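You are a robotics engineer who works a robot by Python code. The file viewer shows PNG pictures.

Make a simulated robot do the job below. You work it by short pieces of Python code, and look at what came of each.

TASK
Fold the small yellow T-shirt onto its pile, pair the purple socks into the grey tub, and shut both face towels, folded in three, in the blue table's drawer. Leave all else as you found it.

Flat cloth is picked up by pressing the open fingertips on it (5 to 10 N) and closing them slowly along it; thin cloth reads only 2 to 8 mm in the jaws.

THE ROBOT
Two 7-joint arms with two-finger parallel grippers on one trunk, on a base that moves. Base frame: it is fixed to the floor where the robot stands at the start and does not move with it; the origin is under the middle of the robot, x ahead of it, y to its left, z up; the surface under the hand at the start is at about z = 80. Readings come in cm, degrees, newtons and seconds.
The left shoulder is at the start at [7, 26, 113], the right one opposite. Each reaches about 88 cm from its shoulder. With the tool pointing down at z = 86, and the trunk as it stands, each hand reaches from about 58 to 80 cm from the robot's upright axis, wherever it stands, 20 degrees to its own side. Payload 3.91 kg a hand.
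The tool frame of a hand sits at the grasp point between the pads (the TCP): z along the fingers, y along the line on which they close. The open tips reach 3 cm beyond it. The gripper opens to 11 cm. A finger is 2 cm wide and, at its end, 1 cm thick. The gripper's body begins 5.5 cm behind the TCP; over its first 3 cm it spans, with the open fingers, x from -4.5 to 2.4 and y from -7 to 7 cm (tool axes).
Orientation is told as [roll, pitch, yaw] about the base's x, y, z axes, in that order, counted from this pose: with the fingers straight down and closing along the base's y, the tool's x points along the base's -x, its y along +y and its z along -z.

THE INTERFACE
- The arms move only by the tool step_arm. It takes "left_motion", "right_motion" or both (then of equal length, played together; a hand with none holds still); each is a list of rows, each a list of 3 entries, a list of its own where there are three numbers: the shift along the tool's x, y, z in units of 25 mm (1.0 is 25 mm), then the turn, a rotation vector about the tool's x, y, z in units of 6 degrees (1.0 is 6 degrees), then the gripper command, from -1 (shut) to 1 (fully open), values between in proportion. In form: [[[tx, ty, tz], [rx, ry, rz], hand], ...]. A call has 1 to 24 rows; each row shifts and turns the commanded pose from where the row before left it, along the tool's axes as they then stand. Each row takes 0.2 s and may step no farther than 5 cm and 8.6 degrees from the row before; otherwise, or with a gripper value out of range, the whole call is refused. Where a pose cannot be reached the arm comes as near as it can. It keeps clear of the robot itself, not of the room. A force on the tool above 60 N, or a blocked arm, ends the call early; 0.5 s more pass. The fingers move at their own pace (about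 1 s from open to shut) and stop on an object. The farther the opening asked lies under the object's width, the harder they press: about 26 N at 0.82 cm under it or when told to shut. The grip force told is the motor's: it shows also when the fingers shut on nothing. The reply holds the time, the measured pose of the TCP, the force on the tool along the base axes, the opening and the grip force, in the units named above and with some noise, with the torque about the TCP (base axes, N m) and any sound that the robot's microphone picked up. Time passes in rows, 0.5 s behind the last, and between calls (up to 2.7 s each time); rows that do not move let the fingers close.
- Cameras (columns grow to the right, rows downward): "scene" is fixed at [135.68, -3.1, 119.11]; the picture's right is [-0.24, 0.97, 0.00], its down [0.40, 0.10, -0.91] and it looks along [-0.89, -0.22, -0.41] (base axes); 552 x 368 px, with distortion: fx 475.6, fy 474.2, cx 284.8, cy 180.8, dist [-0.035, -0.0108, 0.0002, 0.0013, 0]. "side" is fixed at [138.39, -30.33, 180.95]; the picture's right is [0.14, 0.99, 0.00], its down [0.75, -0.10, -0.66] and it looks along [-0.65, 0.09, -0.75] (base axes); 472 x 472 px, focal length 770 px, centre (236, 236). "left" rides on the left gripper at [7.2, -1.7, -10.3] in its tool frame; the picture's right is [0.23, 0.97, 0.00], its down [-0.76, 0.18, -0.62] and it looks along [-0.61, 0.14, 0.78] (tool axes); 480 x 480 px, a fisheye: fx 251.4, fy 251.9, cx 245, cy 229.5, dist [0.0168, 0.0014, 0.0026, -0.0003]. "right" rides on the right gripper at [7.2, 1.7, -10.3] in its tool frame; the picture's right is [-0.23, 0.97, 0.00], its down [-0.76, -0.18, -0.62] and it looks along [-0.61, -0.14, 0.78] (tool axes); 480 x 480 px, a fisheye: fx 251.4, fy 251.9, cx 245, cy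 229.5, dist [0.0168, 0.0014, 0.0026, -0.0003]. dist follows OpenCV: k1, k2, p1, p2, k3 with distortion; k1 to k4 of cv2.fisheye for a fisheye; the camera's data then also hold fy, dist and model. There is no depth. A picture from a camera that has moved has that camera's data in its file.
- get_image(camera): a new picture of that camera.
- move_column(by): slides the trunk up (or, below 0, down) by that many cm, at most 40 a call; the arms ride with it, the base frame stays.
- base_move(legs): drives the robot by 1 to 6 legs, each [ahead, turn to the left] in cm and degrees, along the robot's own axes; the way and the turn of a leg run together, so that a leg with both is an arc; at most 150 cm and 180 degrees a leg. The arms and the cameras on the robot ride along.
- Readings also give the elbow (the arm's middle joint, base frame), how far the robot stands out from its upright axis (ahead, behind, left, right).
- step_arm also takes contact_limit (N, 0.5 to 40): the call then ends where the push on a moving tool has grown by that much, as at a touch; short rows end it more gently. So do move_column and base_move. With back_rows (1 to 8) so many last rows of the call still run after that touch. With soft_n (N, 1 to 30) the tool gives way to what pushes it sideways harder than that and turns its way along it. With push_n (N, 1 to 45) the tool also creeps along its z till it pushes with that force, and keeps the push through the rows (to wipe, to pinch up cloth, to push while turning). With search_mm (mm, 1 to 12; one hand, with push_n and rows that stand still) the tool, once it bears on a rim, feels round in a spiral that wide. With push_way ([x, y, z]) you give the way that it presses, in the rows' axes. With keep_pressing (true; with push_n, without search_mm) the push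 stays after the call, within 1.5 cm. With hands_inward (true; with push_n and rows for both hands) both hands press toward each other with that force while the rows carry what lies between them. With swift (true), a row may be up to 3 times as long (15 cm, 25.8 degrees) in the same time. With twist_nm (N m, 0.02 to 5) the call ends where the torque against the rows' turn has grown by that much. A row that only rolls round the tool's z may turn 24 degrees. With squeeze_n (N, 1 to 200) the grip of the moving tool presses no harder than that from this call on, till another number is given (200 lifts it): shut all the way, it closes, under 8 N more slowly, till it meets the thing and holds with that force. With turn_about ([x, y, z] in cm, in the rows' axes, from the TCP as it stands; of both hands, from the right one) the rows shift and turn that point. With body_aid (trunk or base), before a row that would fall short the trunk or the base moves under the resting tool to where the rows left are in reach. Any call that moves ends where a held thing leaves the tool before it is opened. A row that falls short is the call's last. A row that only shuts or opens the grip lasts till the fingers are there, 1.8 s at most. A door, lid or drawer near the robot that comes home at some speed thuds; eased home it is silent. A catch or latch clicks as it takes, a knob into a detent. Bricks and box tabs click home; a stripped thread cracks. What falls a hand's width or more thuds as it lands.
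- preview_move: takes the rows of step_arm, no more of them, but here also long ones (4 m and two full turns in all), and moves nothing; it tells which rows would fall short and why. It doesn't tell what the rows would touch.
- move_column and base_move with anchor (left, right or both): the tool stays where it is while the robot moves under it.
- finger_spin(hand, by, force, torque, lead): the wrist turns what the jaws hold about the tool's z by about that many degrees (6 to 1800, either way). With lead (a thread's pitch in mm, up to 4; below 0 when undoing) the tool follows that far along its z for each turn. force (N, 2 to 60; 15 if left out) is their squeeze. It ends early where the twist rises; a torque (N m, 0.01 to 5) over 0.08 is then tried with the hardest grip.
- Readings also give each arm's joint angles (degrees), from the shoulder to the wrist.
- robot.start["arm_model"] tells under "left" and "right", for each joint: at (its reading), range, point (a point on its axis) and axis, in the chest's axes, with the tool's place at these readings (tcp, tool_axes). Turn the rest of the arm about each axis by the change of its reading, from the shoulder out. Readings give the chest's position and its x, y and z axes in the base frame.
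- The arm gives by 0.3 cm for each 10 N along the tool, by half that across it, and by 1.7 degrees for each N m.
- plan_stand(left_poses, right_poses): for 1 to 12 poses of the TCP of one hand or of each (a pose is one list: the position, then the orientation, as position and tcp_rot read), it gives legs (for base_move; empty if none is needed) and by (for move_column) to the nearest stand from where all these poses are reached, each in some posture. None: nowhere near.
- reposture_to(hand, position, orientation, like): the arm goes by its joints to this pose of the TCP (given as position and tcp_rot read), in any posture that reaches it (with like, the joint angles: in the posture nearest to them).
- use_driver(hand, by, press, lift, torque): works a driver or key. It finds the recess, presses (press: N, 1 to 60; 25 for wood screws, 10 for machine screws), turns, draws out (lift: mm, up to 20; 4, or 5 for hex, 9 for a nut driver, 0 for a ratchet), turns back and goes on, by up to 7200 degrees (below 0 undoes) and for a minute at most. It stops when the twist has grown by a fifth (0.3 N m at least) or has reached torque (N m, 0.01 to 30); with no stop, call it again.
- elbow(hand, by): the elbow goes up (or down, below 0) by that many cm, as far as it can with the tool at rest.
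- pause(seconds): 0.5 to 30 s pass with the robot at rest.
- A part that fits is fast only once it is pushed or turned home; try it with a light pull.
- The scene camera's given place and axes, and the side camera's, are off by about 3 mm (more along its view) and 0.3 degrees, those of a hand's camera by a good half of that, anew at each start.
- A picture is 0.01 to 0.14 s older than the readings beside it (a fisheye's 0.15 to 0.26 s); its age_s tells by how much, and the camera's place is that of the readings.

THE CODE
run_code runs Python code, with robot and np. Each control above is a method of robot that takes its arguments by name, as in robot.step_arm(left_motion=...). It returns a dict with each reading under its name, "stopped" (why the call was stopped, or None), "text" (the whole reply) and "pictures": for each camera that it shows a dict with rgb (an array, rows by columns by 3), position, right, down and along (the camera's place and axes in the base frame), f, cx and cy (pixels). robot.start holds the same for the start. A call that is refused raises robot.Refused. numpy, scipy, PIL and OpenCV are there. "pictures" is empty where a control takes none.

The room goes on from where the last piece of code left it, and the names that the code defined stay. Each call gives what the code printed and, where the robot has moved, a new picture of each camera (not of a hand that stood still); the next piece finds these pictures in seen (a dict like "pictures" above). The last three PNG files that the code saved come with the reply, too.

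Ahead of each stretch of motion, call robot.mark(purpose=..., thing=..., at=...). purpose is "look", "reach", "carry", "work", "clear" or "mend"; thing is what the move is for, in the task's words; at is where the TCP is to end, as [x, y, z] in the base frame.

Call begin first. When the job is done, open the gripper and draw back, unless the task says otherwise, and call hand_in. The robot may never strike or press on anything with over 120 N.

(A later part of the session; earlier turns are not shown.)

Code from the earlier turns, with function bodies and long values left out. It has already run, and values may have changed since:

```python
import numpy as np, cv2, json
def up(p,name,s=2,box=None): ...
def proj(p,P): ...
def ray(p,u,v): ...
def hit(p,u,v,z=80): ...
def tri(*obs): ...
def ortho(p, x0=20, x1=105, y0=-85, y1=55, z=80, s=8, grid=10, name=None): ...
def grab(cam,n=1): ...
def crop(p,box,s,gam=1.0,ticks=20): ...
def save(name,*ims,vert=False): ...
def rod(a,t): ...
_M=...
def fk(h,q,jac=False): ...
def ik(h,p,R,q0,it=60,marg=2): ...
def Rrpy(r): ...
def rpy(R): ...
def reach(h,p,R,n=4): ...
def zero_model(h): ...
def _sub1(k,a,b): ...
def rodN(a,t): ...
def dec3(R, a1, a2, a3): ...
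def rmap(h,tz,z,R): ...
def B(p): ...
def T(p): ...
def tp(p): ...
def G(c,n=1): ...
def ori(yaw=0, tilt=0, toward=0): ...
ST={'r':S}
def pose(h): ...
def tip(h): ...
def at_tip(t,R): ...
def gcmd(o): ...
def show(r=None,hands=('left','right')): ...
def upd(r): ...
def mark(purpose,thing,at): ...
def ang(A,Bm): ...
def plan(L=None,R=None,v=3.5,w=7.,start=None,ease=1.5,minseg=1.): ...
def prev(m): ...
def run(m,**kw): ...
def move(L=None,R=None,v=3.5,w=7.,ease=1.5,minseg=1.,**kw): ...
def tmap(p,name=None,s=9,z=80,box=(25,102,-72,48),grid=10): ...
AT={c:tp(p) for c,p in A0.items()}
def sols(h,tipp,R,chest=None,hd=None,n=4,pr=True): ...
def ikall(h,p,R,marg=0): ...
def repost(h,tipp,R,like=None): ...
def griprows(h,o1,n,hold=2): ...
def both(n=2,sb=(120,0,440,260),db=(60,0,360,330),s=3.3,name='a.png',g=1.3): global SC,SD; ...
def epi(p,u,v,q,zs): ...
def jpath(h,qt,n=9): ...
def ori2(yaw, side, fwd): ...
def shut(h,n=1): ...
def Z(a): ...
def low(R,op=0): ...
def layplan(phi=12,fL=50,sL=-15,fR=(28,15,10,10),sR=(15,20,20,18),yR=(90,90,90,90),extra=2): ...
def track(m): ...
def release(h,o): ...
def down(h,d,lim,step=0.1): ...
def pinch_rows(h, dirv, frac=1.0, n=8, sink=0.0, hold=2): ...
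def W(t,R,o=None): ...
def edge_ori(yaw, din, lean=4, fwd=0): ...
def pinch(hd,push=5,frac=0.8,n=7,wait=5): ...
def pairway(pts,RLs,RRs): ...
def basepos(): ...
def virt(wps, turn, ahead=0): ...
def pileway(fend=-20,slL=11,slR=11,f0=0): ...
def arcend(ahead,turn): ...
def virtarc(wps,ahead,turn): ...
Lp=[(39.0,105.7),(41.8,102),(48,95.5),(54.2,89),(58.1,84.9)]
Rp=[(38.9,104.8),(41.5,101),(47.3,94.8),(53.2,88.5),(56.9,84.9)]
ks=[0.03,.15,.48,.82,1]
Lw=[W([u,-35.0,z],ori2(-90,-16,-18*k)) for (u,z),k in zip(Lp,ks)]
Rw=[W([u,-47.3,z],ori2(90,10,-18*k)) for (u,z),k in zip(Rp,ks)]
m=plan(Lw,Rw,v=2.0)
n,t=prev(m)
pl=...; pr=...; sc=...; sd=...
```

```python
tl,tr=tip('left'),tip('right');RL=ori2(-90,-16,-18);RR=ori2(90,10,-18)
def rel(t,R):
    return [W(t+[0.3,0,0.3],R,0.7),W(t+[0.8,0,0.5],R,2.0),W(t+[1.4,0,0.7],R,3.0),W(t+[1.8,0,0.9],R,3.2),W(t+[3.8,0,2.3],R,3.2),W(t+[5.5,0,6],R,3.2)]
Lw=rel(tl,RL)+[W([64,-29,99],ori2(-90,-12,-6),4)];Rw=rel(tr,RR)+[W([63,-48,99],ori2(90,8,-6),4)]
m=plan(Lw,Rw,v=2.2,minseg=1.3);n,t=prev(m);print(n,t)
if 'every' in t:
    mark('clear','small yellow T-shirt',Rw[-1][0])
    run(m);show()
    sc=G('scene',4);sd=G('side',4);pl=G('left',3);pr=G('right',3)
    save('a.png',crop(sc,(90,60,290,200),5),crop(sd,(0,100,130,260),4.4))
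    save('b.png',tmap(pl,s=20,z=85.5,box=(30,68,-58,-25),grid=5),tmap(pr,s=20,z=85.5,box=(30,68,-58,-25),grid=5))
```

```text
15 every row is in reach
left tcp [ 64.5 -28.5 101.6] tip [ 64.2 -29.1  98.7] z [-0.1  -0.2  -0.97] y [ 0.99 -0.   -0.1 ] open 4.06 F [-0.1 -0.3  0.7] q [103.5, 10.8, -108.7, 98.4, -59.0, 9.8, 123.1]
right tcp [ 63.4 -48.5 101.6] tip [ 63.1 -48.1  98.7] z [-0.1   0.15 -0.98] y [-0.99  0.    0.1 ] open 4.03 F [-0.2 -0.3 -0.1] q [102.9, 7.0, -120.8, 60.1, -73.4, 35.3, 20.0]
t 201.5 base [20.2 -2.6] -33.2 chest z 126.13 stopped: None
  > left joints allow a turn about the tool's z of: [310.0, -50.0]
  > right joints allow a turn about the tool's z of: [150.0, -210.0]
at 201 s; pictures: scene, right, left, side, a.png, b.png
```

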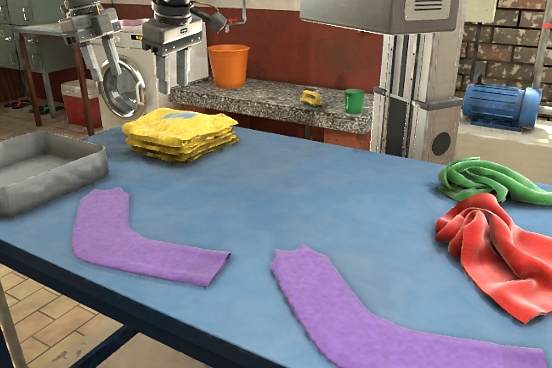

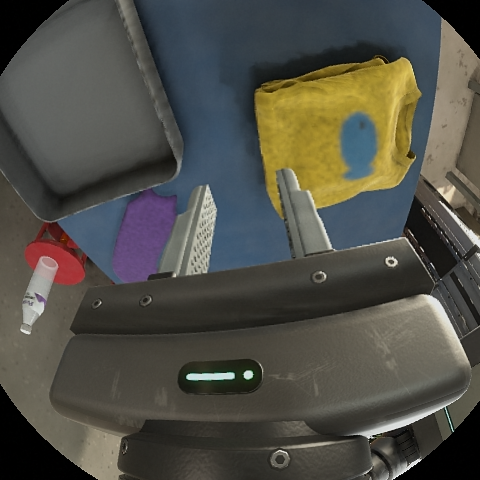

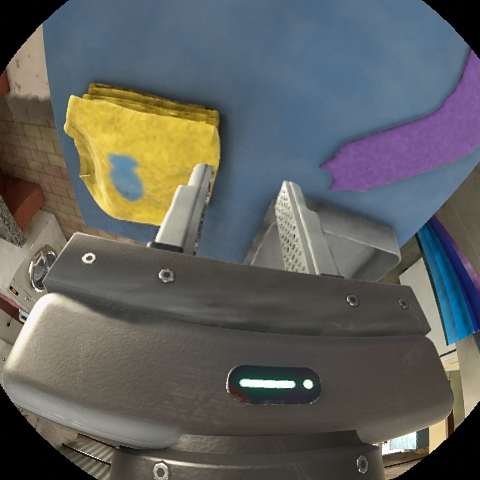

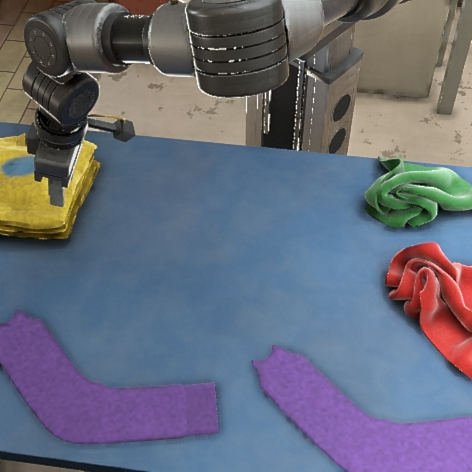

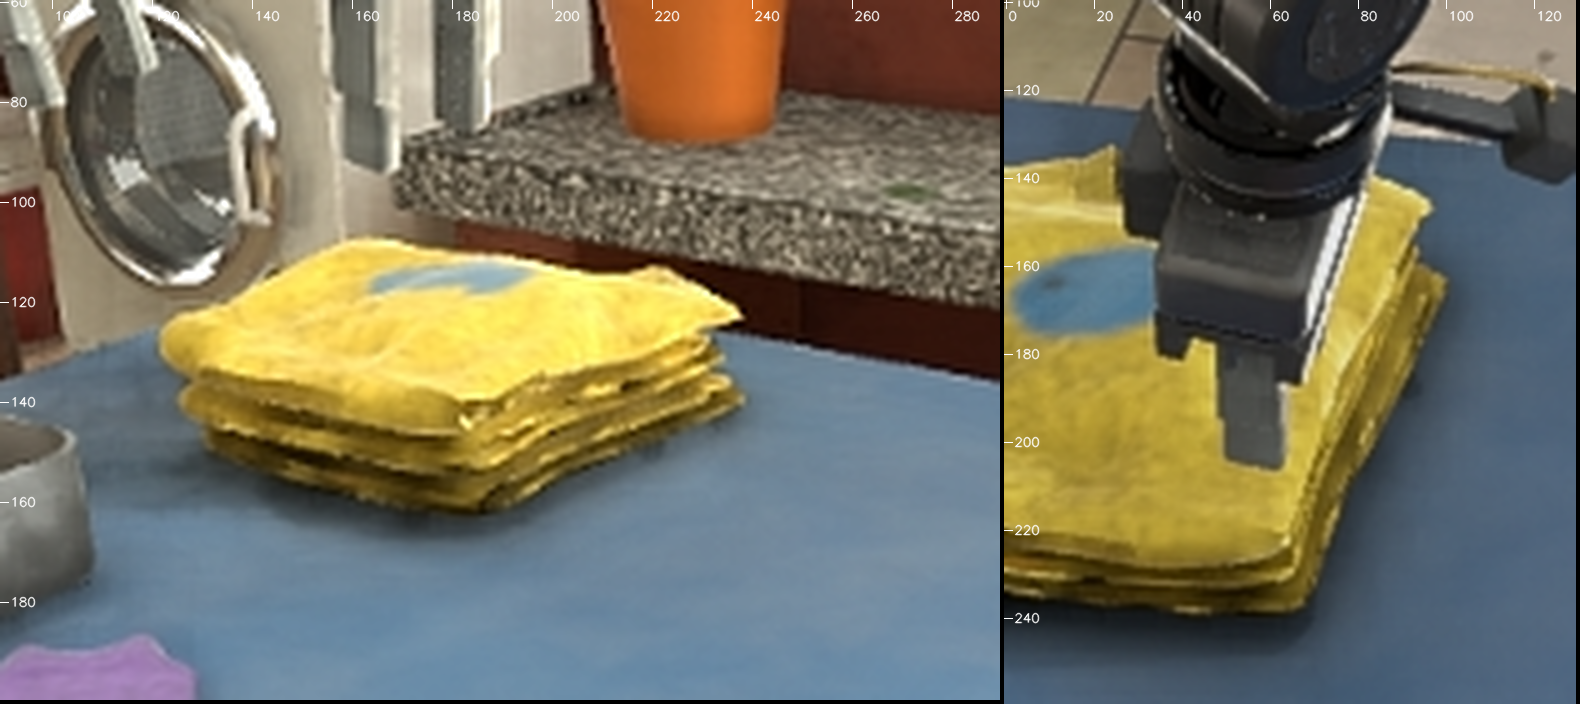

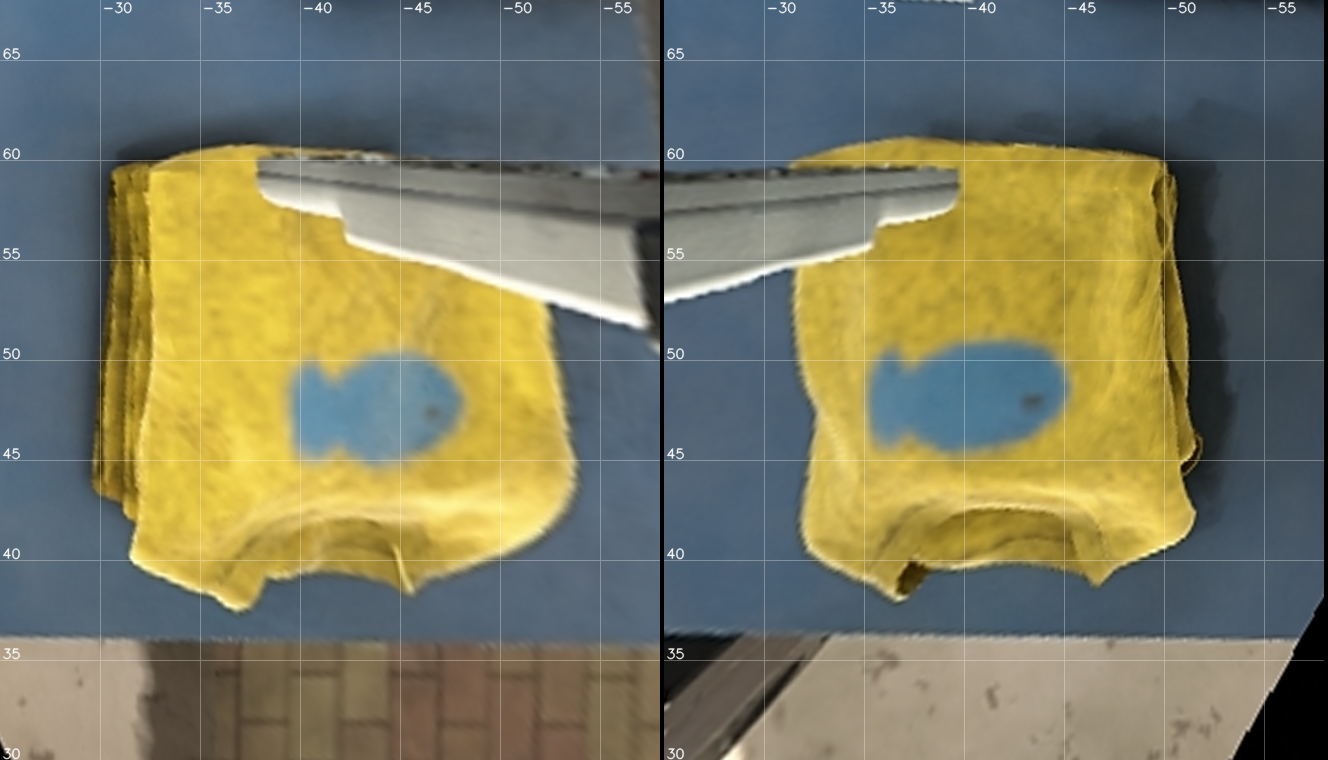

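```python
save('a.png',tmap(sd,s=11,z=80.3,box=(62,102,-48,48),grid=5),tmap(sc,s=11,z=80.3,box=(62,102,-48,48),grid=5),vert=True)
save('b.png',crop(pr,(0,0,240,300),3.3),crop(sc,(0,120,130,230),6))
save('c.png',tmap(pr,s=14,z=86.5,box=(58,104,-76,-30),grid=5),tmap(sc,s=14,z=86.5,box=(58,104,-76,-30),grid=5))
```

```text
at 201 s; pictures: a.png, b.png, c.png
```

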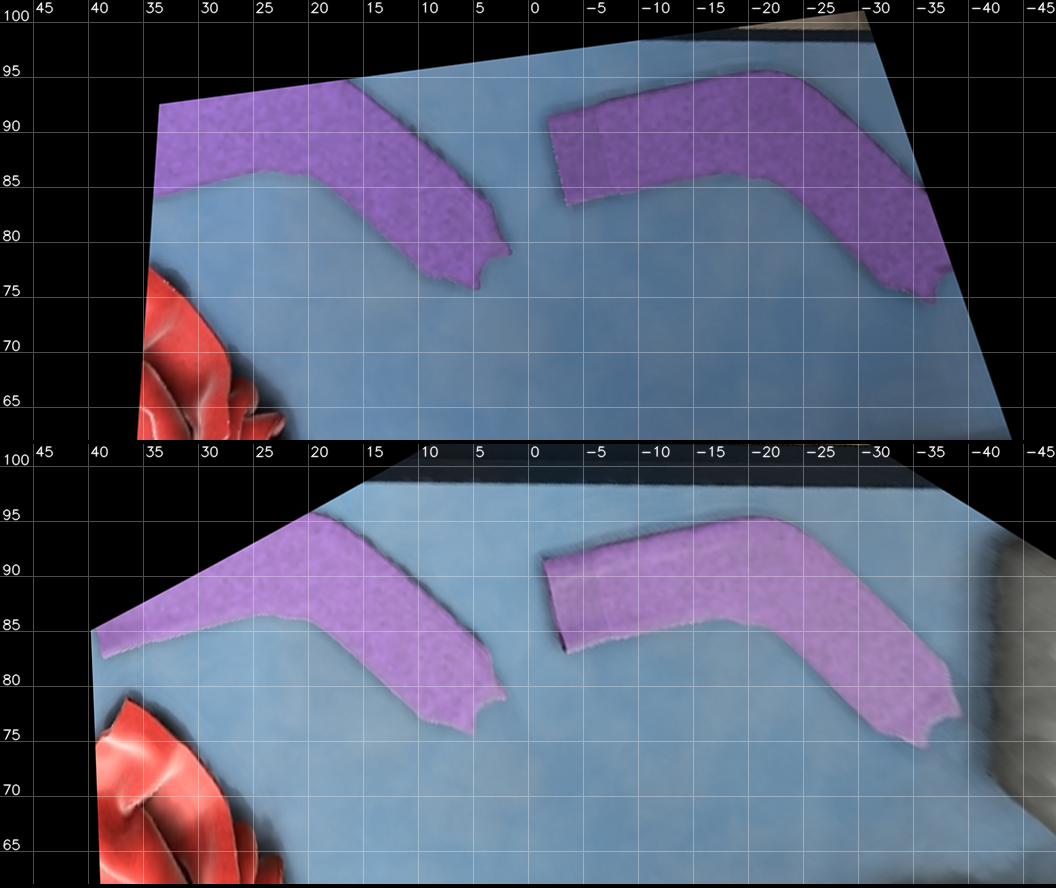

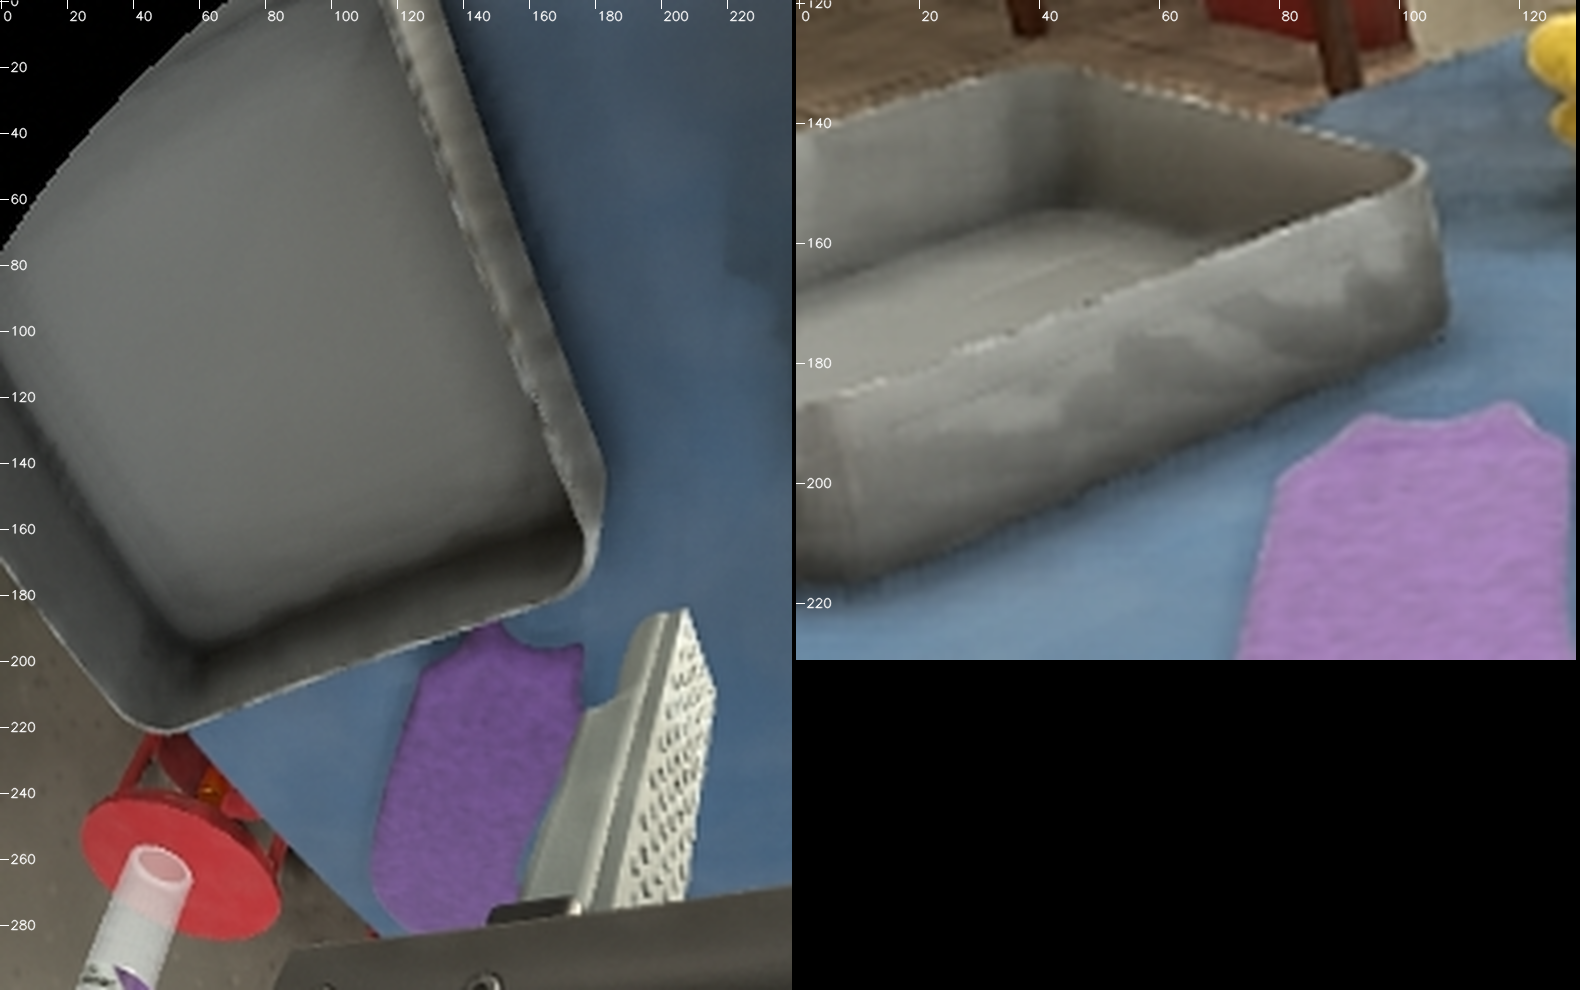

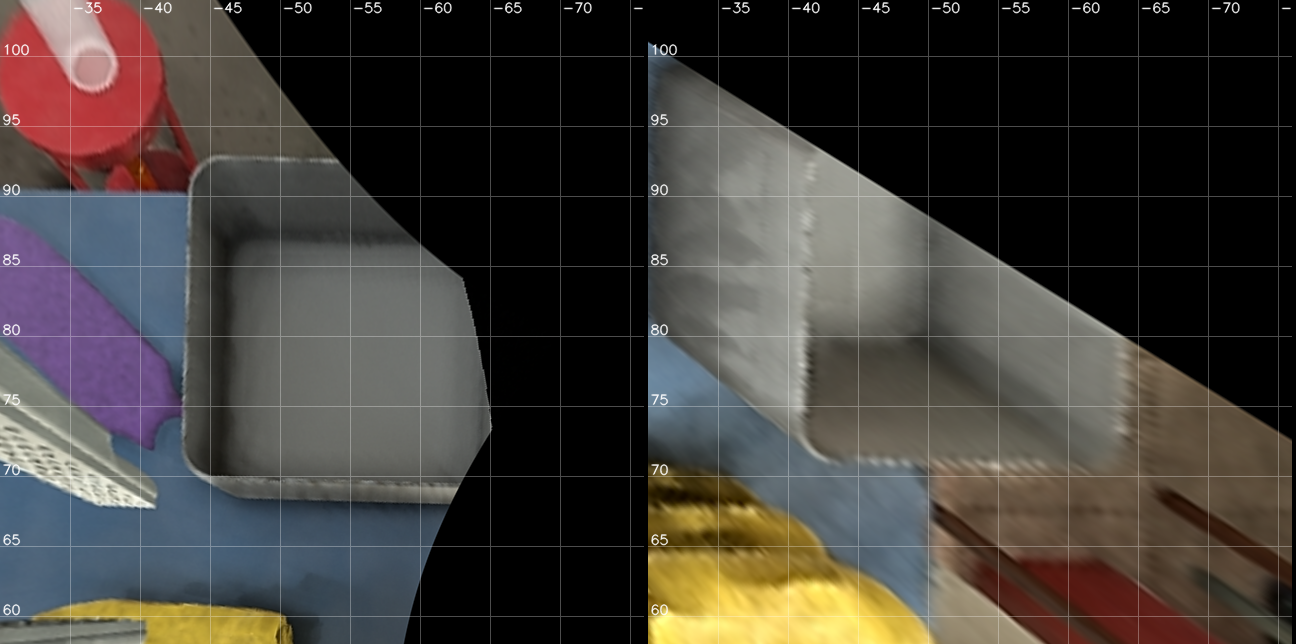

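```python
r=ST['r'];print(T(r['chest position']),basepos());print(r['text'])
print(robot.start['text'][:1500])
```

```text
[ 20.11654812  -2.53909268 126.13      ] (array([20.18865294, -2.61258346,  0.        ]), -33.2)
clock: 201.5
left_position: [54.61, -44.6, 101.63]
left_tcp_rot: [-6.1, -11.5, -104.2]
left_wrist_force: [-0.2, -0.3, 0.7]
left_wrist_torque: [0.06, -0.05, 0.0]
left_opening: 4.06
left_grasp_force: 0.2
left_joint angles: [103.5, 10.8, -108.7, 98.4, -59.0, 9.8, 123.1]
left_elbow: [70.5, -20.6, 134.0]
right_position: [48.26, -63.65, 101.64]
right_tcp_rot: [6.0, -8.3, 73.6]
right_wrist_force: [-0.3, -0.2, -0.1]
right_wrist_torque: [0.02, -0.04, -0.01]
right_opening: 4.03
right_grasp_force: 0.0
right_joint angles: [102.9, 7.0, -120.8, 60.1, -73.4, 35.3, 20.0]
right_elbow: [27.1, -59.49, 133.0]
left joints allow a turn about the tool's z of: [310.0, -50.0]
right joints allow a turn about the tool's z of: [150.0, -210.0]
trunk travel left (down, up): [-77.2, 16.8]
robot x, y, heading: [18.77, -7.88, -48.6]
stands out: [70.0, 28.0, 37.0, 36.0]
chest position: [18.72, -7.79, 126.13]
chest axes: [[0.6629, -0.7487, 0.0], [0.7487, 0.6629, 0.0001], [-0.0001, -0.0001, 1.0]]
clock: 0.0
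left_position: [45.62, 3.07, 106.68]
left_tcp_rot: [0.0, 0.0, -0.1]
left_wrist_force: [0.0, 0.0, 0.0]
left_wrist_torque: [0.0, 0.0, 0.0]
left_opening: 11.0
left_grasp_force: 0.0
left_joint angles: [145.6, -2.2, -131.1, 105.0, -34.1, 43.9, -161.2]
left_elbow: [30.0, 22.2, 142.9]
right_position: [43.56, -45.96, 104.91]
right_tcp_rot: [0.0, 0.0, 0.0]
right_wrist_force: [0.0, 0.0, 0.0]
right_wrist_torque: [0.0, 0.0, 0.0]
right_opening: 11.0
right_grasp_force: 0.0
right_joint angles: [-21.3, 136.3, 16.5, 111.7, -60.7, 34.3, 136.6]
right_elbow: [19.9, -51.5, 137.9]
trunk travel left (down, up): [-64.0, 30.0]
robot x, y, heading: [-0.14, -0.08, -0.1]
stands out: [51.0, 28.0, 33.0, 60.0]
chest position: [0.02, -0.02, 112.98]
chest axes: [[1.0, 0.0, -0.0001], [0.0, 1.0, 0.0002], [0.0001, -0.0002, 1.0]]
at 201 s; pictures: none, as the robot has not moved
```

```python
print(_M['left']['rg'].T,_M['right']['rg'].T)
def rch(h,t,R,b,hd,cz,full=False):
    c=np.array([b[0],b[1],cz]);Rb=Z(hd);Q,mg=ikall(h,Rb.T@(at_tip(t,R)-c),Rb.T@R)
    ok=(Q[:,0]>20)&(Q[:,2]<-20)&(Q[:,3]>15)&(np.abs(Q[:,4])<120) if len(Q) else []
    if not np.any(ok):return (None if full else -1)
    Q=Q[ok];mg=mg[ok];i=np.argmax(mg)
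    return (Q[i].round().astype(int),int(mg[i])) if full else int(mg[i])
def bo(yaw,din,lean):return ori(yaw,lean,din)
for cz in (116,120,124):
  for hd in (10,20):
    b=(25,-3)
    print(cz,'pick hd',hd,[rch('left',[83.7,36.5,z],bo(-103,-13,l),b,hd,cz) for z,l in((80,6),(80,12),(98,10))],[rch('right',[77,6.8,z],bo(77,-13,l),b,hd,cz) for z,l in((80,6),(80,12),(98,10))])
  for hd in (-10,-18,-25):
    print(cz,'lay hd',hd,[rch('left',t,bo(-106,-16,l),b,hd,cz) for t,l in(([99,-9.5,98],15),([99,-9.5,98],30),([84.2,-5.6,81],20))],[rch('right',t,bo(74,-16,l),b,hd,cz) for t,l in(([90.5,-38.5,98],15),([90.5,-38.5,98],30),([75.5,-34.6,81],20))])
```

```text
[[ -66.  -23. -147.    2.  -84. -115. -172.]
 [ 170.  147.  147.  144.   84.  115.  172.]] [[ -66.  -23. -147.    2.  -84. -115. -172.]
 [ 170.  147.  147.  144.   84.  115.  172.]]
116 pick hd 10 [24, 26, 20] [16, 14, 15]
116 pick hd 20 [24, 28, 20] [23, 20, 23]
116 lay hd -10 [10, 25, 24] [20, 24, 22]
116 lay hd -18 [19, 25, 23] [20, 26, 25]
116 lay hd -25 [18, 23, 22] [4, 23, 26]
120 pick hd 10 [25, 29, 22] [16, 14, 15]
120 pick hd 20 [23, 29, 22] [22, 21, 22]
120 lay hd -10 [11, 25, 25] [20, 24, 22]
120 lay hd -18 [21, 25, 25] [20, 28, 26]
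120 lay hd -25 [21, 24, 24] [7, 24, 28]
124 pick hd 10 [27, 31, 23] [15, 14, 16]
124 pick hd 20 [25, 30, 23] [23, 21, 22]
124 lay hd -10 [14, 26, 28] [22, 27, 27]
124 lay hd -18 [22, 28, 27] [22, 27, 28]
124 lay hd -25 [21, 25, 23] [8, 24, 28]
at 201 s; pictures: none, as the robot has not moved
```

```python
def sockway(ll=8,lr=8):
    yb=-13;ya=-16.5
    pL=np.array([83.9,36.3,80.9]);pR=np.array([77.3,6.9,80.9])
    Lw=[W(pL+[-1,0,6],bo(-90+yb,yb,ll),4.4),W(pL,bo(-90+yb,yb,ll),4.4),W(pL+[5,-1,10],bo(-90+yb,yb,14)),W(pL+[9,-6,18.5],bo(-90+yb,yb,22)),
        W([98.5,-9.5,99],bo(-90+ya,ya,28)),W([91.5,-7.5,90],bo(-90+ya,ya,25)),W([84.2,-5.6,81.5],bo(-90+ya,ya,20))]
    Rw=[W(pR+[-1,0,6],bo(90+yb,yb,lr),4.4),W(pR,bo(90+yb,yb,lr),4.4),W(pR+[5,-1,10],bo(90+yb,yb,14)),W(pR+[9,-6,18.5],bo(90+yb,yb,22)),
        W([90,-38.5,99],bo(90+ya,ya,28)),W([83,-36.5,90],bo(90+ya,ya,25)),W([75.5,-34.6,81.5],bo(90+ya,ya,20))]
    return Lw,Rw
Lw,Rw=sockway()
for ah,turn in((4,33),(4,36),(4,40),(5,33),(5,36)):
    print(ah,turn,arcend(ah,turn).round(1))
    m=plan(virtarc(Lw,ah,turn),virtarc(Rw,ah,turn),v=4.5);print(prev(m))
```

```text
4 33 [24.  -3.7  0. ]
(43, 'every row is in reach')
4 36 [24.  -3.6  0. ]
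(42, 'left hand would fall short: row 17 (row 17: joint 2 at its end (1 is at the shoulder); short by 1.0 cm and 0.0 degrees; another posture of the arm reaches the last pose; with body_aid the robot looks for a place from which the rows are in reach)')
4 40 [24.  -3.5  0. ]
(39, 'left hand would fall short: row 15, 16, 17 (row 15: joint 2, 3 at its end (1 is at the shoulder); short by 5.0 cm and 1.0 degrees; another posture of the arm reaches the last pose; with body_aid the robot looks for a place from which the rows are in reach)')
5 33 [24.9 -4.   0. ]
(43, 'every row is in reach')
5 36 [24.9 -3.9  0. ]
(42, 'every row is in reach')
at 201 s; pictures: scene, side
```

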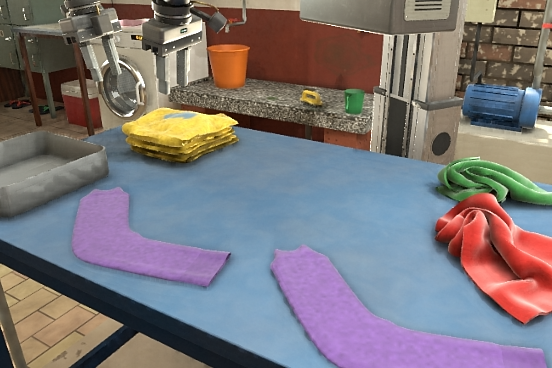

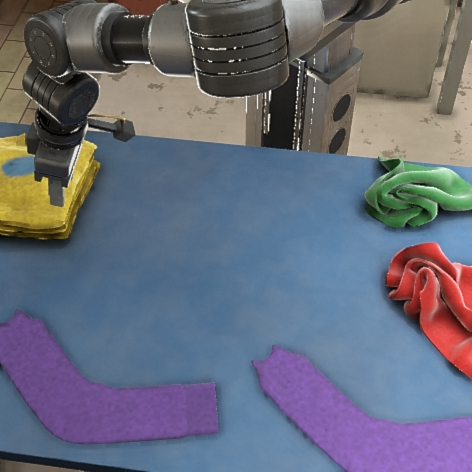

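```python
yb=-13
pL=np.array([84.4,36.0,80.9]);pR=np.array([77.8,6.6,80.9])
RL=bo(-90+yb,yb,7);RR=bo(90+yb,yb,7)
mark('reach','purple socks',pR+[0,0,6])
upd(robot.base_move(legs=[[5,33]]));show()
Lw=[W(pL+[-4,-5,11],RL,4.0),W(pL+[-0.6,0,4],RL,4.0)];Rw=[W(pR+[-4,-5,11],RR,4.0),W(pR+[-0.6,0,4],RR,4.0)]
m=plan(Lw,Rw,v=4);n,t=prev(m);print(n,t)
if 'every' in t:
    run(m);show()
    sc=G('scene',3);sd=G('side',3);pl=G('left',3);pr=G('right',3)
    save('b.png',tmap(pl,s=22,z=80.3,box=(72,100,18,48),grid=2),tmap(pr,s=22,z=80.3,box=(68,96,-10,20),grid=2))
```

```text
left tcp [ 76.2  -2.  101.6] tip [76.2 -2.7 98.6] z [ 0.03 -0.22 -0.97] y [ 0.84  0.53 -0.1 ] open 4.06 F [ 0.2 -0.4  0.6] q [103.5, 10.7, -108.7, 98.6, -59.2, 9.3, 123.2]
right tcp [ 85.9 -19.5 101.6] tip [ 85.5 -19.3  98.7] z [-0.16  0.07 -0.99] y [-0.84 -0.54  0.1 ] open 4.03 F [ 0.1 -0.1 -0.2] q [103.0, 7.4, -120.4, 61.2, -73.2, 34.4, 20.3]
t 203.9 base [24.9 -3.7] -0.5 chest z 126.12 stopped: None
13 every row is in reach
left tcp [83.4 36.1 88. ] tip [83.8 36.  85. ] z [ 0.12 -0.03 -0.99] y [ 0.97 -0.23  0.12] open 4.06 F [ 0.4 -0.1  0.8] q [93.6, 42.7, -125.0, 81.0, -52.1, 4.2, 27.6]
right tcp [76.8  6.7 88. ] tip [77.2  6.6 85. ] z [ 0.12 -0.03 -0.99] y [-0.97  0.22 -0.12] open 4.03 F [-0.  -0.2  0. ] q [87.2, -23.6, -118.2, 56.2, -66.5, 5.5, 95.4]
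t 207.4 base [24.9 -3.7] -0.5 chest z 126.16 stopped: None
  > left joints allow a turn about the tool's z of: [210.0, -160.0]
  > right joints allow a turn about the tool's z of: [90.0, -270.0]
at 207 s; pictures: scene, right, left, side, b.png
```

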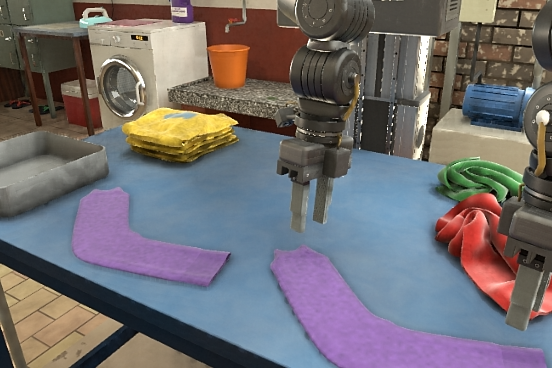

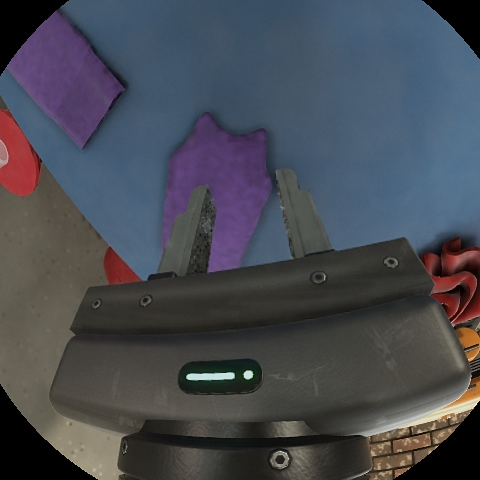

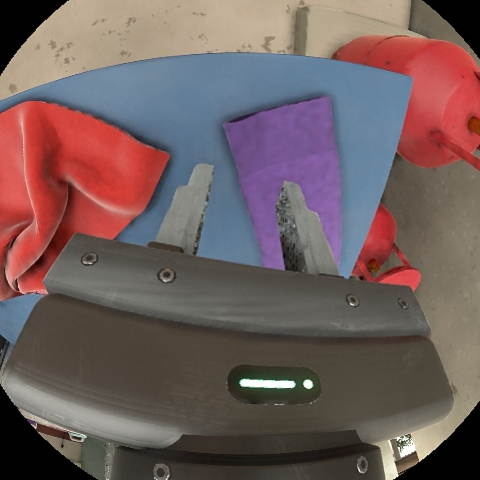

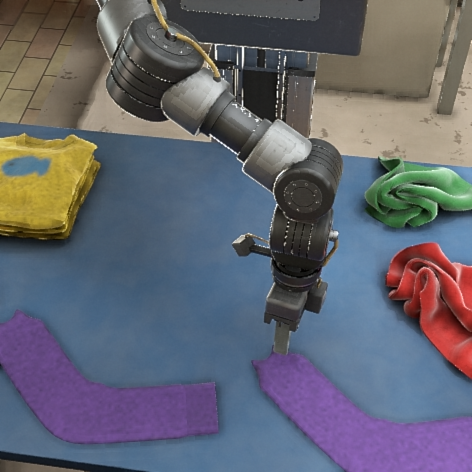

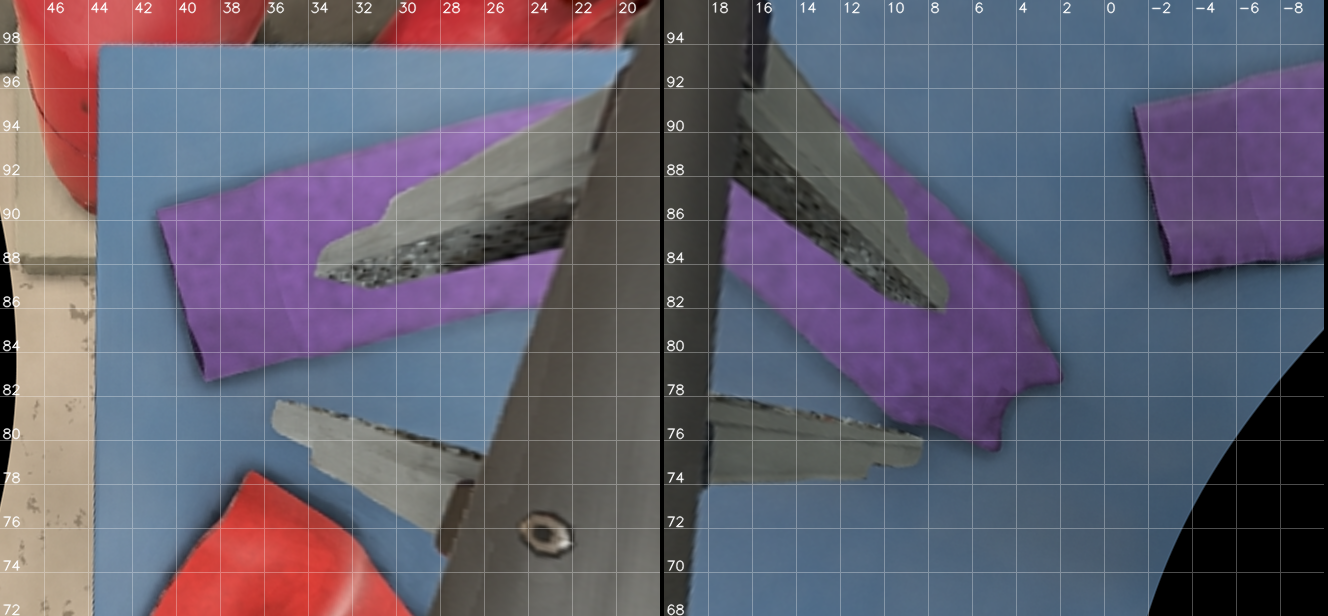

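```python
pL=np.array([84.4,36.1,81.1]);pR=np.array([77.5,6.7,81.1])
move(L=[W(pL,RL,4.0)],R=[W(pR,RR,4.0)],v=2)
d=Z(yb)@np.array([1,0,0])
pinch({'left':d,'right':d},push=5,frac=0.8)
pl=G('left',2);pr=G('right',2)
save('c.png',crop(pl,(120,60,380,300),3),crop(pr,(120,60,380,300),3))
```

```text
left tcp [85.6 35.8 83.2] tip [86.  35.7 80.2] z [ 0.12 -0.03 -0.99] y [ 0.97 -0.22  0.12] open 0.26 F [-1.1  0.2  4.9] q [86.6, 37.3, -125.0, 69.1, -47.6, 6.9, 24.6]
right tcp [78.6  6.4 83.2] tip [79.   6.3 80.2] z [ 0.12 -0.02 -0.99] y [-0.97  0.22 -0.12] open 0.31 F [-1.5  0.   4.9] q [72.7, -24.6, -100.2, 33.8, -72.7, -12.7, 70.7]
t 212.1 base [24.9 -3.7] -0.5 chest z 126.17 stopped: None
  > left joints allow a turn about the tool's z of: [210.0, -170.0]
  > right joints allow a turn about the tool's z of: [0.0, -20.0]
at 212 s; pictures: scene, right, left, side, c.png
```

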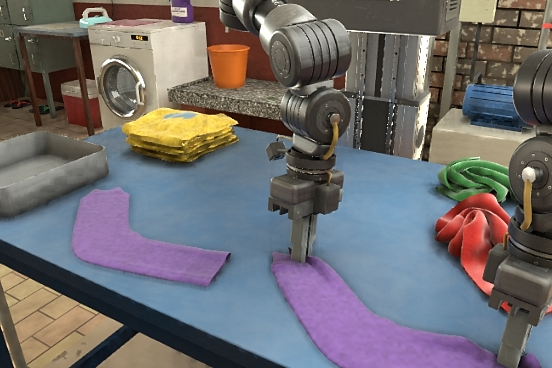

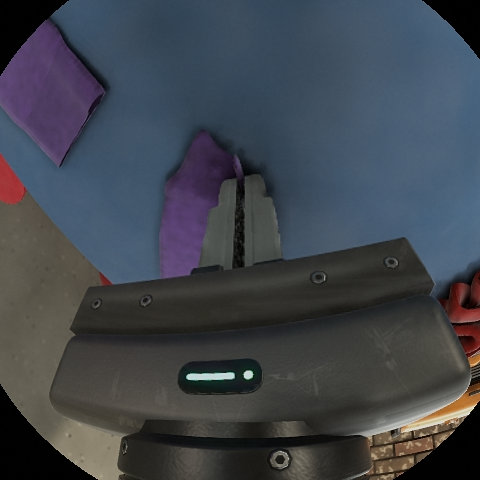

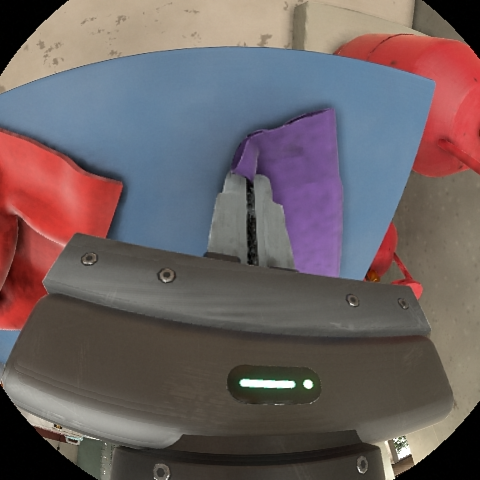

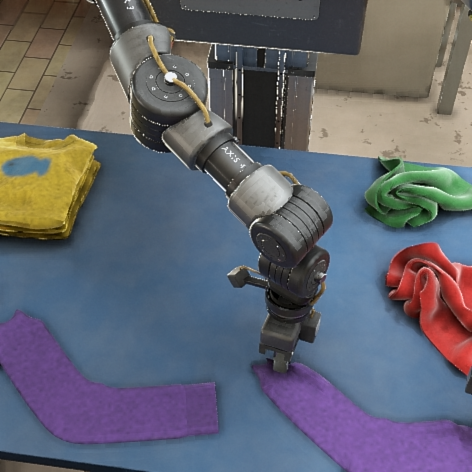

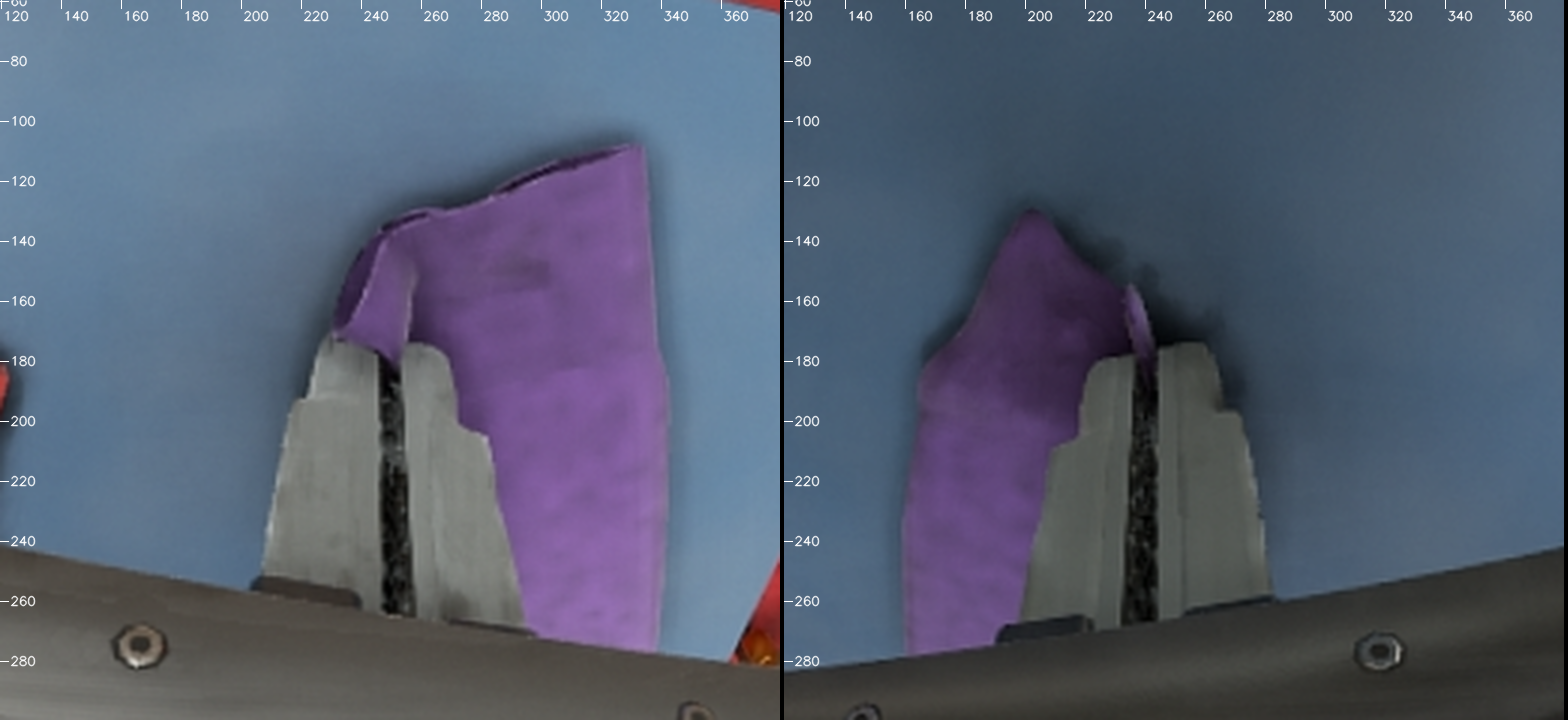

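```python
ya=-16.5;da=Z(ya)@np.array([1,0,0])
qL=np.array([86.6,-6.5,80.6]);qR=np.array([77.8,-35.4,80.6])
tl,tr=tip('left'),tip('right')
Lw=[W(tl+[2.5,-0.6,5],bo(-90+yb,yb,10)),W(tl+[6,-2.5,12.5],bo(-90+yb,yb,16)),W(tl+[9,-12,17],bo(-90+yb,yb,22)),W(qL+da*12.3+[0,0,16.3],bo(-90+ya,ya,26))]
Rw=[W(tr+[2.5,-0.6,5],bo(90+yb,yb,10)),W(tr+[6,-2.5,12.5],bo(90+yb,yb,16)),W(tr+[8.6,-11.9,17],bo(90+yb,yb,22)),W(qR+da*12.3+[0,0,16.3],bo(90+ya,ya,26))]
m=plan(Lw,Rw,v=3.2,ease=3);n,t=prev(m);print(n,t)
if 'every' in t:
    mark('carry','purple socks',qR+[0,0,3.5])
    run(m);show()
    sc=G('scene',3);sd=G('side',3);pl=G('left',3);pr=G('right',3)
    save('a.png',crop(sc,(0,60,300,320),3),crop(sd,(0,250,260,472),3))
```

```text
22 every row is in reach
left tcp [97.1 -9.7 99.5] tip [ 98.4 -10.   96.8] z [ 0.42 -0.13 -0.9 ] y [ 0.86 -0.25  0.44] open 0.23 F [-0.1 -0.1  0.6] q [92.7, -17.0, -115.6, 31.9, -56.4, 7.6, 41.1]
right tcp [ 88.3 -38.5  99.6] tip [ 89.5 -38.8  97. ] z [ 0.42 -0.13 -0.9 ] y [-0.86  0.25 -0.44] open 0.31 F [-0.2  0.   0.1] q [101.6, 38.1, -115.5, 93.0, -62.5, -16.3, 69.3]
t 217.0 base [24.9 -3.7] -0.5 chest z 126.25 stopped: None
  > left joints allow a turn about the tool's z of: [240.0, -240.0]
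  > right joints allow a turn about the tool's z of: [110.0, -250.0]
at 217 s; pictures: scene, right, left, side, a.png
```

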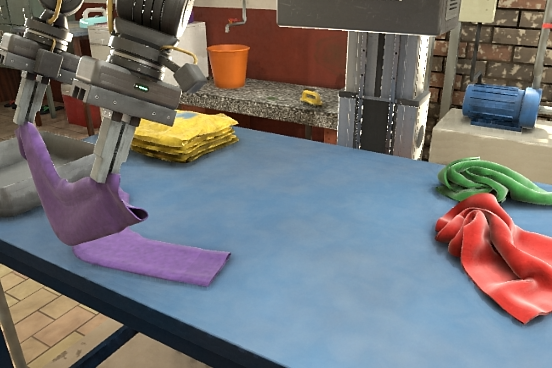

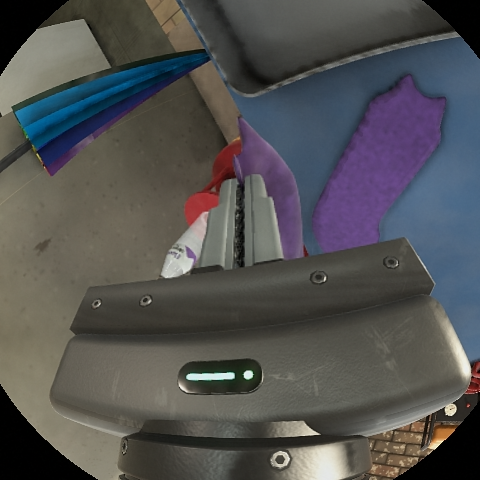

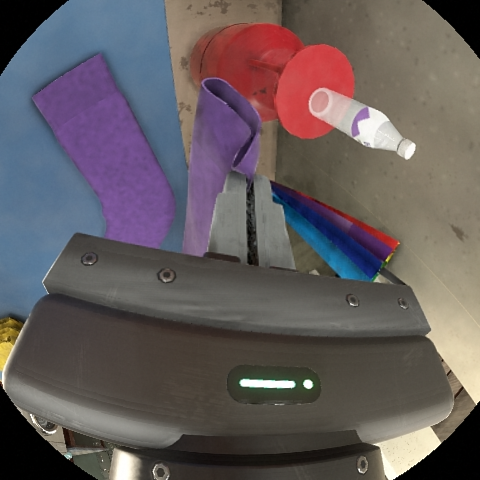

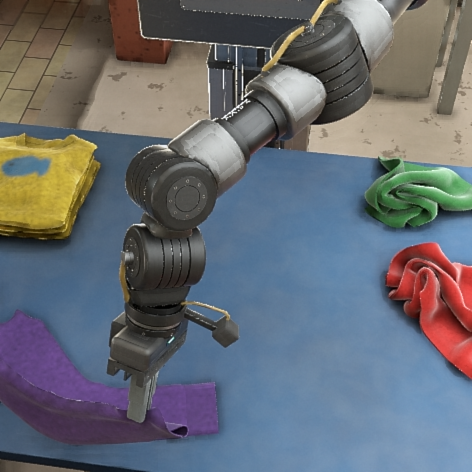

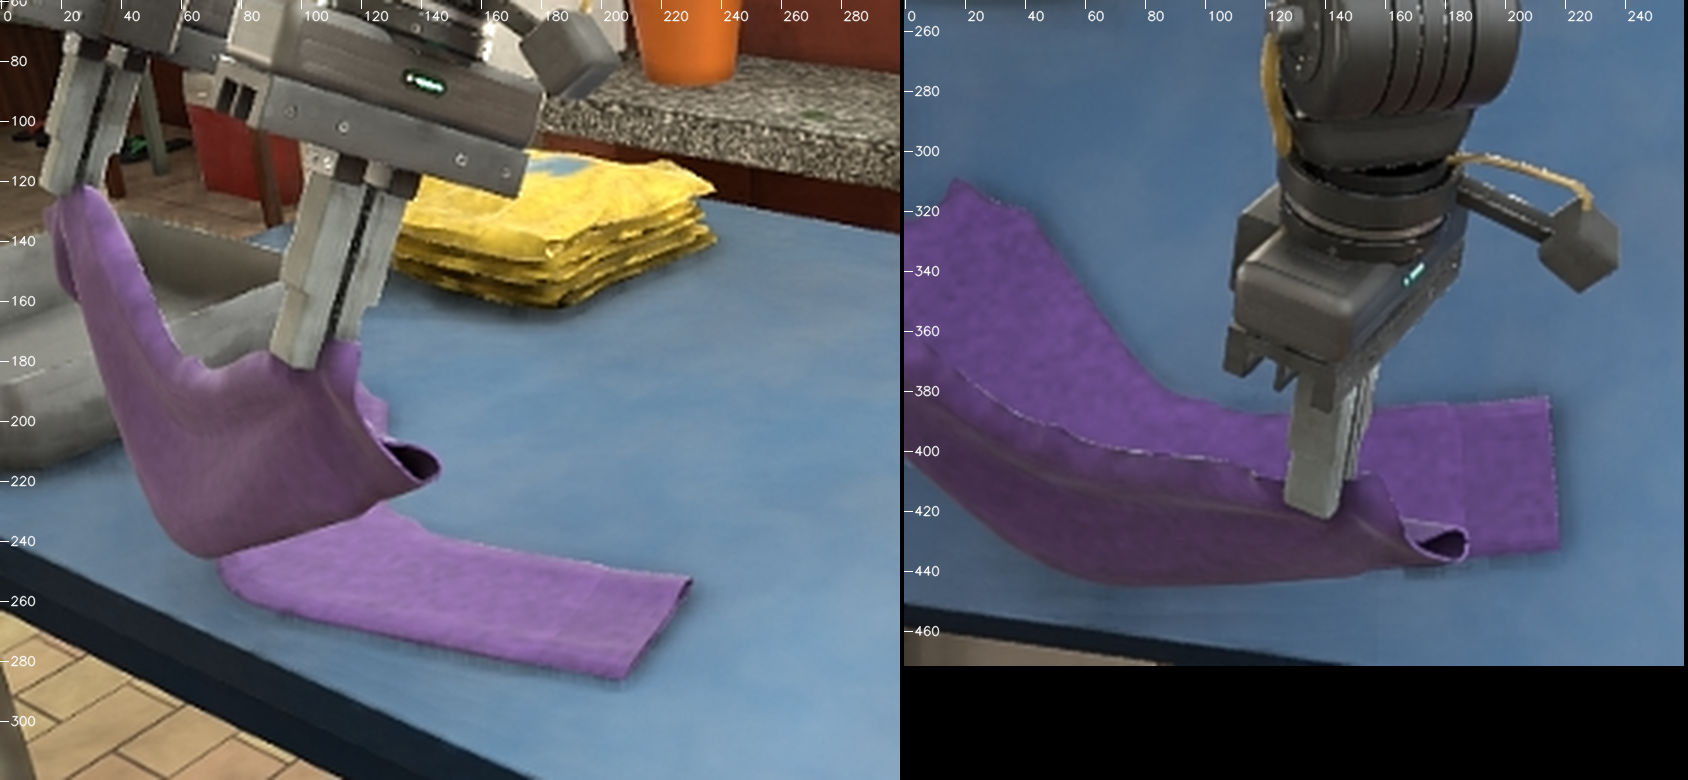

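```python
print(epi(sc,68,245,sd,[81,82,83,84,85]))
print(tri((sc,146,216),(sd,188,432)))
save('b.png',crop(sd,(0,380,200,472),6))
```

```text
[(81, [94.3, -25.3, 81.0], [50.0, 429.0]), (82, [95.3, -23.8, 82.0], [57.0, 433.0]), (83, [96.3, -22.3, 83.0], [65.0, 438.0]), (84, [97.3, -20.7, 84.0], [72.0, 443.0]), (85, [98.3, -19.2, 85.0], [80.0, 447.0])]
(array([97.96, -4.13, 93.18]), array([0.27, 0.27]))
at 217 s; pictures: b.png
```

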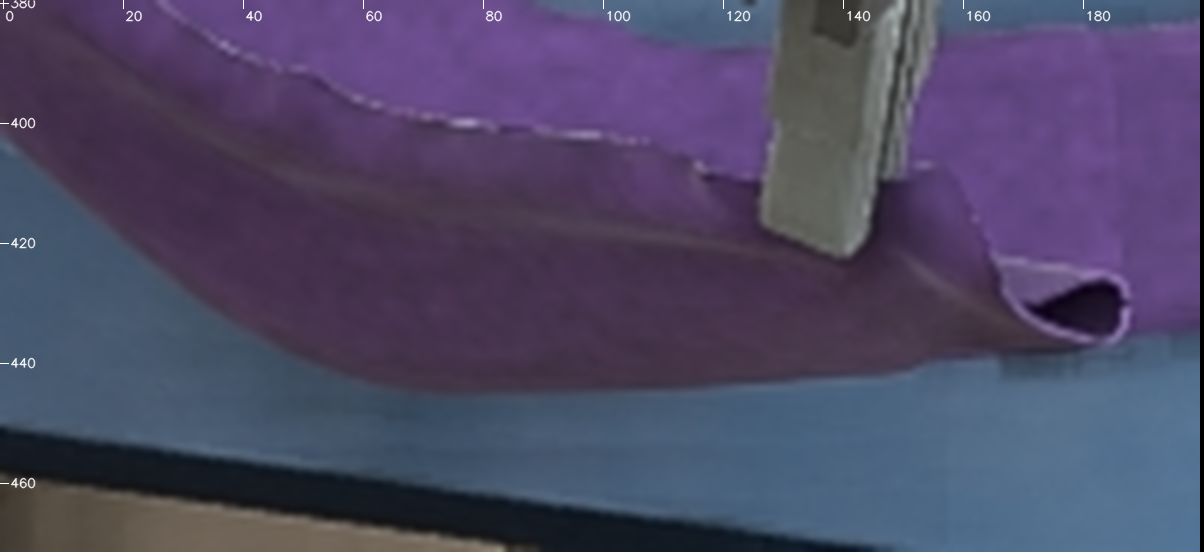

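```python
pts=[(10.9,13.3,26),(8.2,9.4,26),(4.5,5.1,26),(1.6,2.3,26),(-0.1,1.1,26)]
Lw=[W(qL+da*a+[0,-0.15,z],bo(-90+ya,ya,l)) for a,z,l in pts];Rw=[W(qR+da*a+[0,-0.15,z],bo(90+ya,ya,l)) for a,z,l in pts]
m=plan(Lw,Rw,v=1.8);n,t=prev(m);print(n,t)
if 'every' in t:
    run(m);show()
    sc=G('scene',3);sd=G('side',3);pl=G('left',3);pr=G('right',3)
    save('a.png',crop(sc,(30,140,270,320),4),crop(sd,(0,280,240,472),3.5))
    save('b.png',tmap(pl,s=20,z=80.6,box=(72,100,-30,4),grid=2),tmap(pr,s=20,z=80.6,box=(68,98,-46,-16),grid=2))
```

```text
13 every row is in reach
left tcp [85.3 -6.1 84.3] tip [86.5 -6.5 81.6] z [ 0.42 -0.13 -0.9 ] y [ 0.86 -0.26  0.44] open 0.23 F [ 0.3 -0.2  0.6] q [82.4, -2.4, -117.6, 72.4, -48.4, -22.1, 58.1]
right tcp [ 76.5 -35.2  84.4] tip [ 77.8 -35.5  81.7] z [ 0.42 -0.13 -0.9 ] y [-0.86  0.26 -0.44] open 0.31 F [ 0.1  0.1 -0.2] q [83.8, 39.1, -120.3, 108.2, -54.1, -40.6, 80.5]
t 220.3 base [24.9 -3.7] -0.5 chest z 126.29 stopped: None
  > left joints allow a turn about the tool's z of: [250.0, -250.0]
  > right joints allow a turn about the tool's z of: [100.0, -260.0]
at 220 s; pictures: scene, right, left, side, a.png, b.png
```

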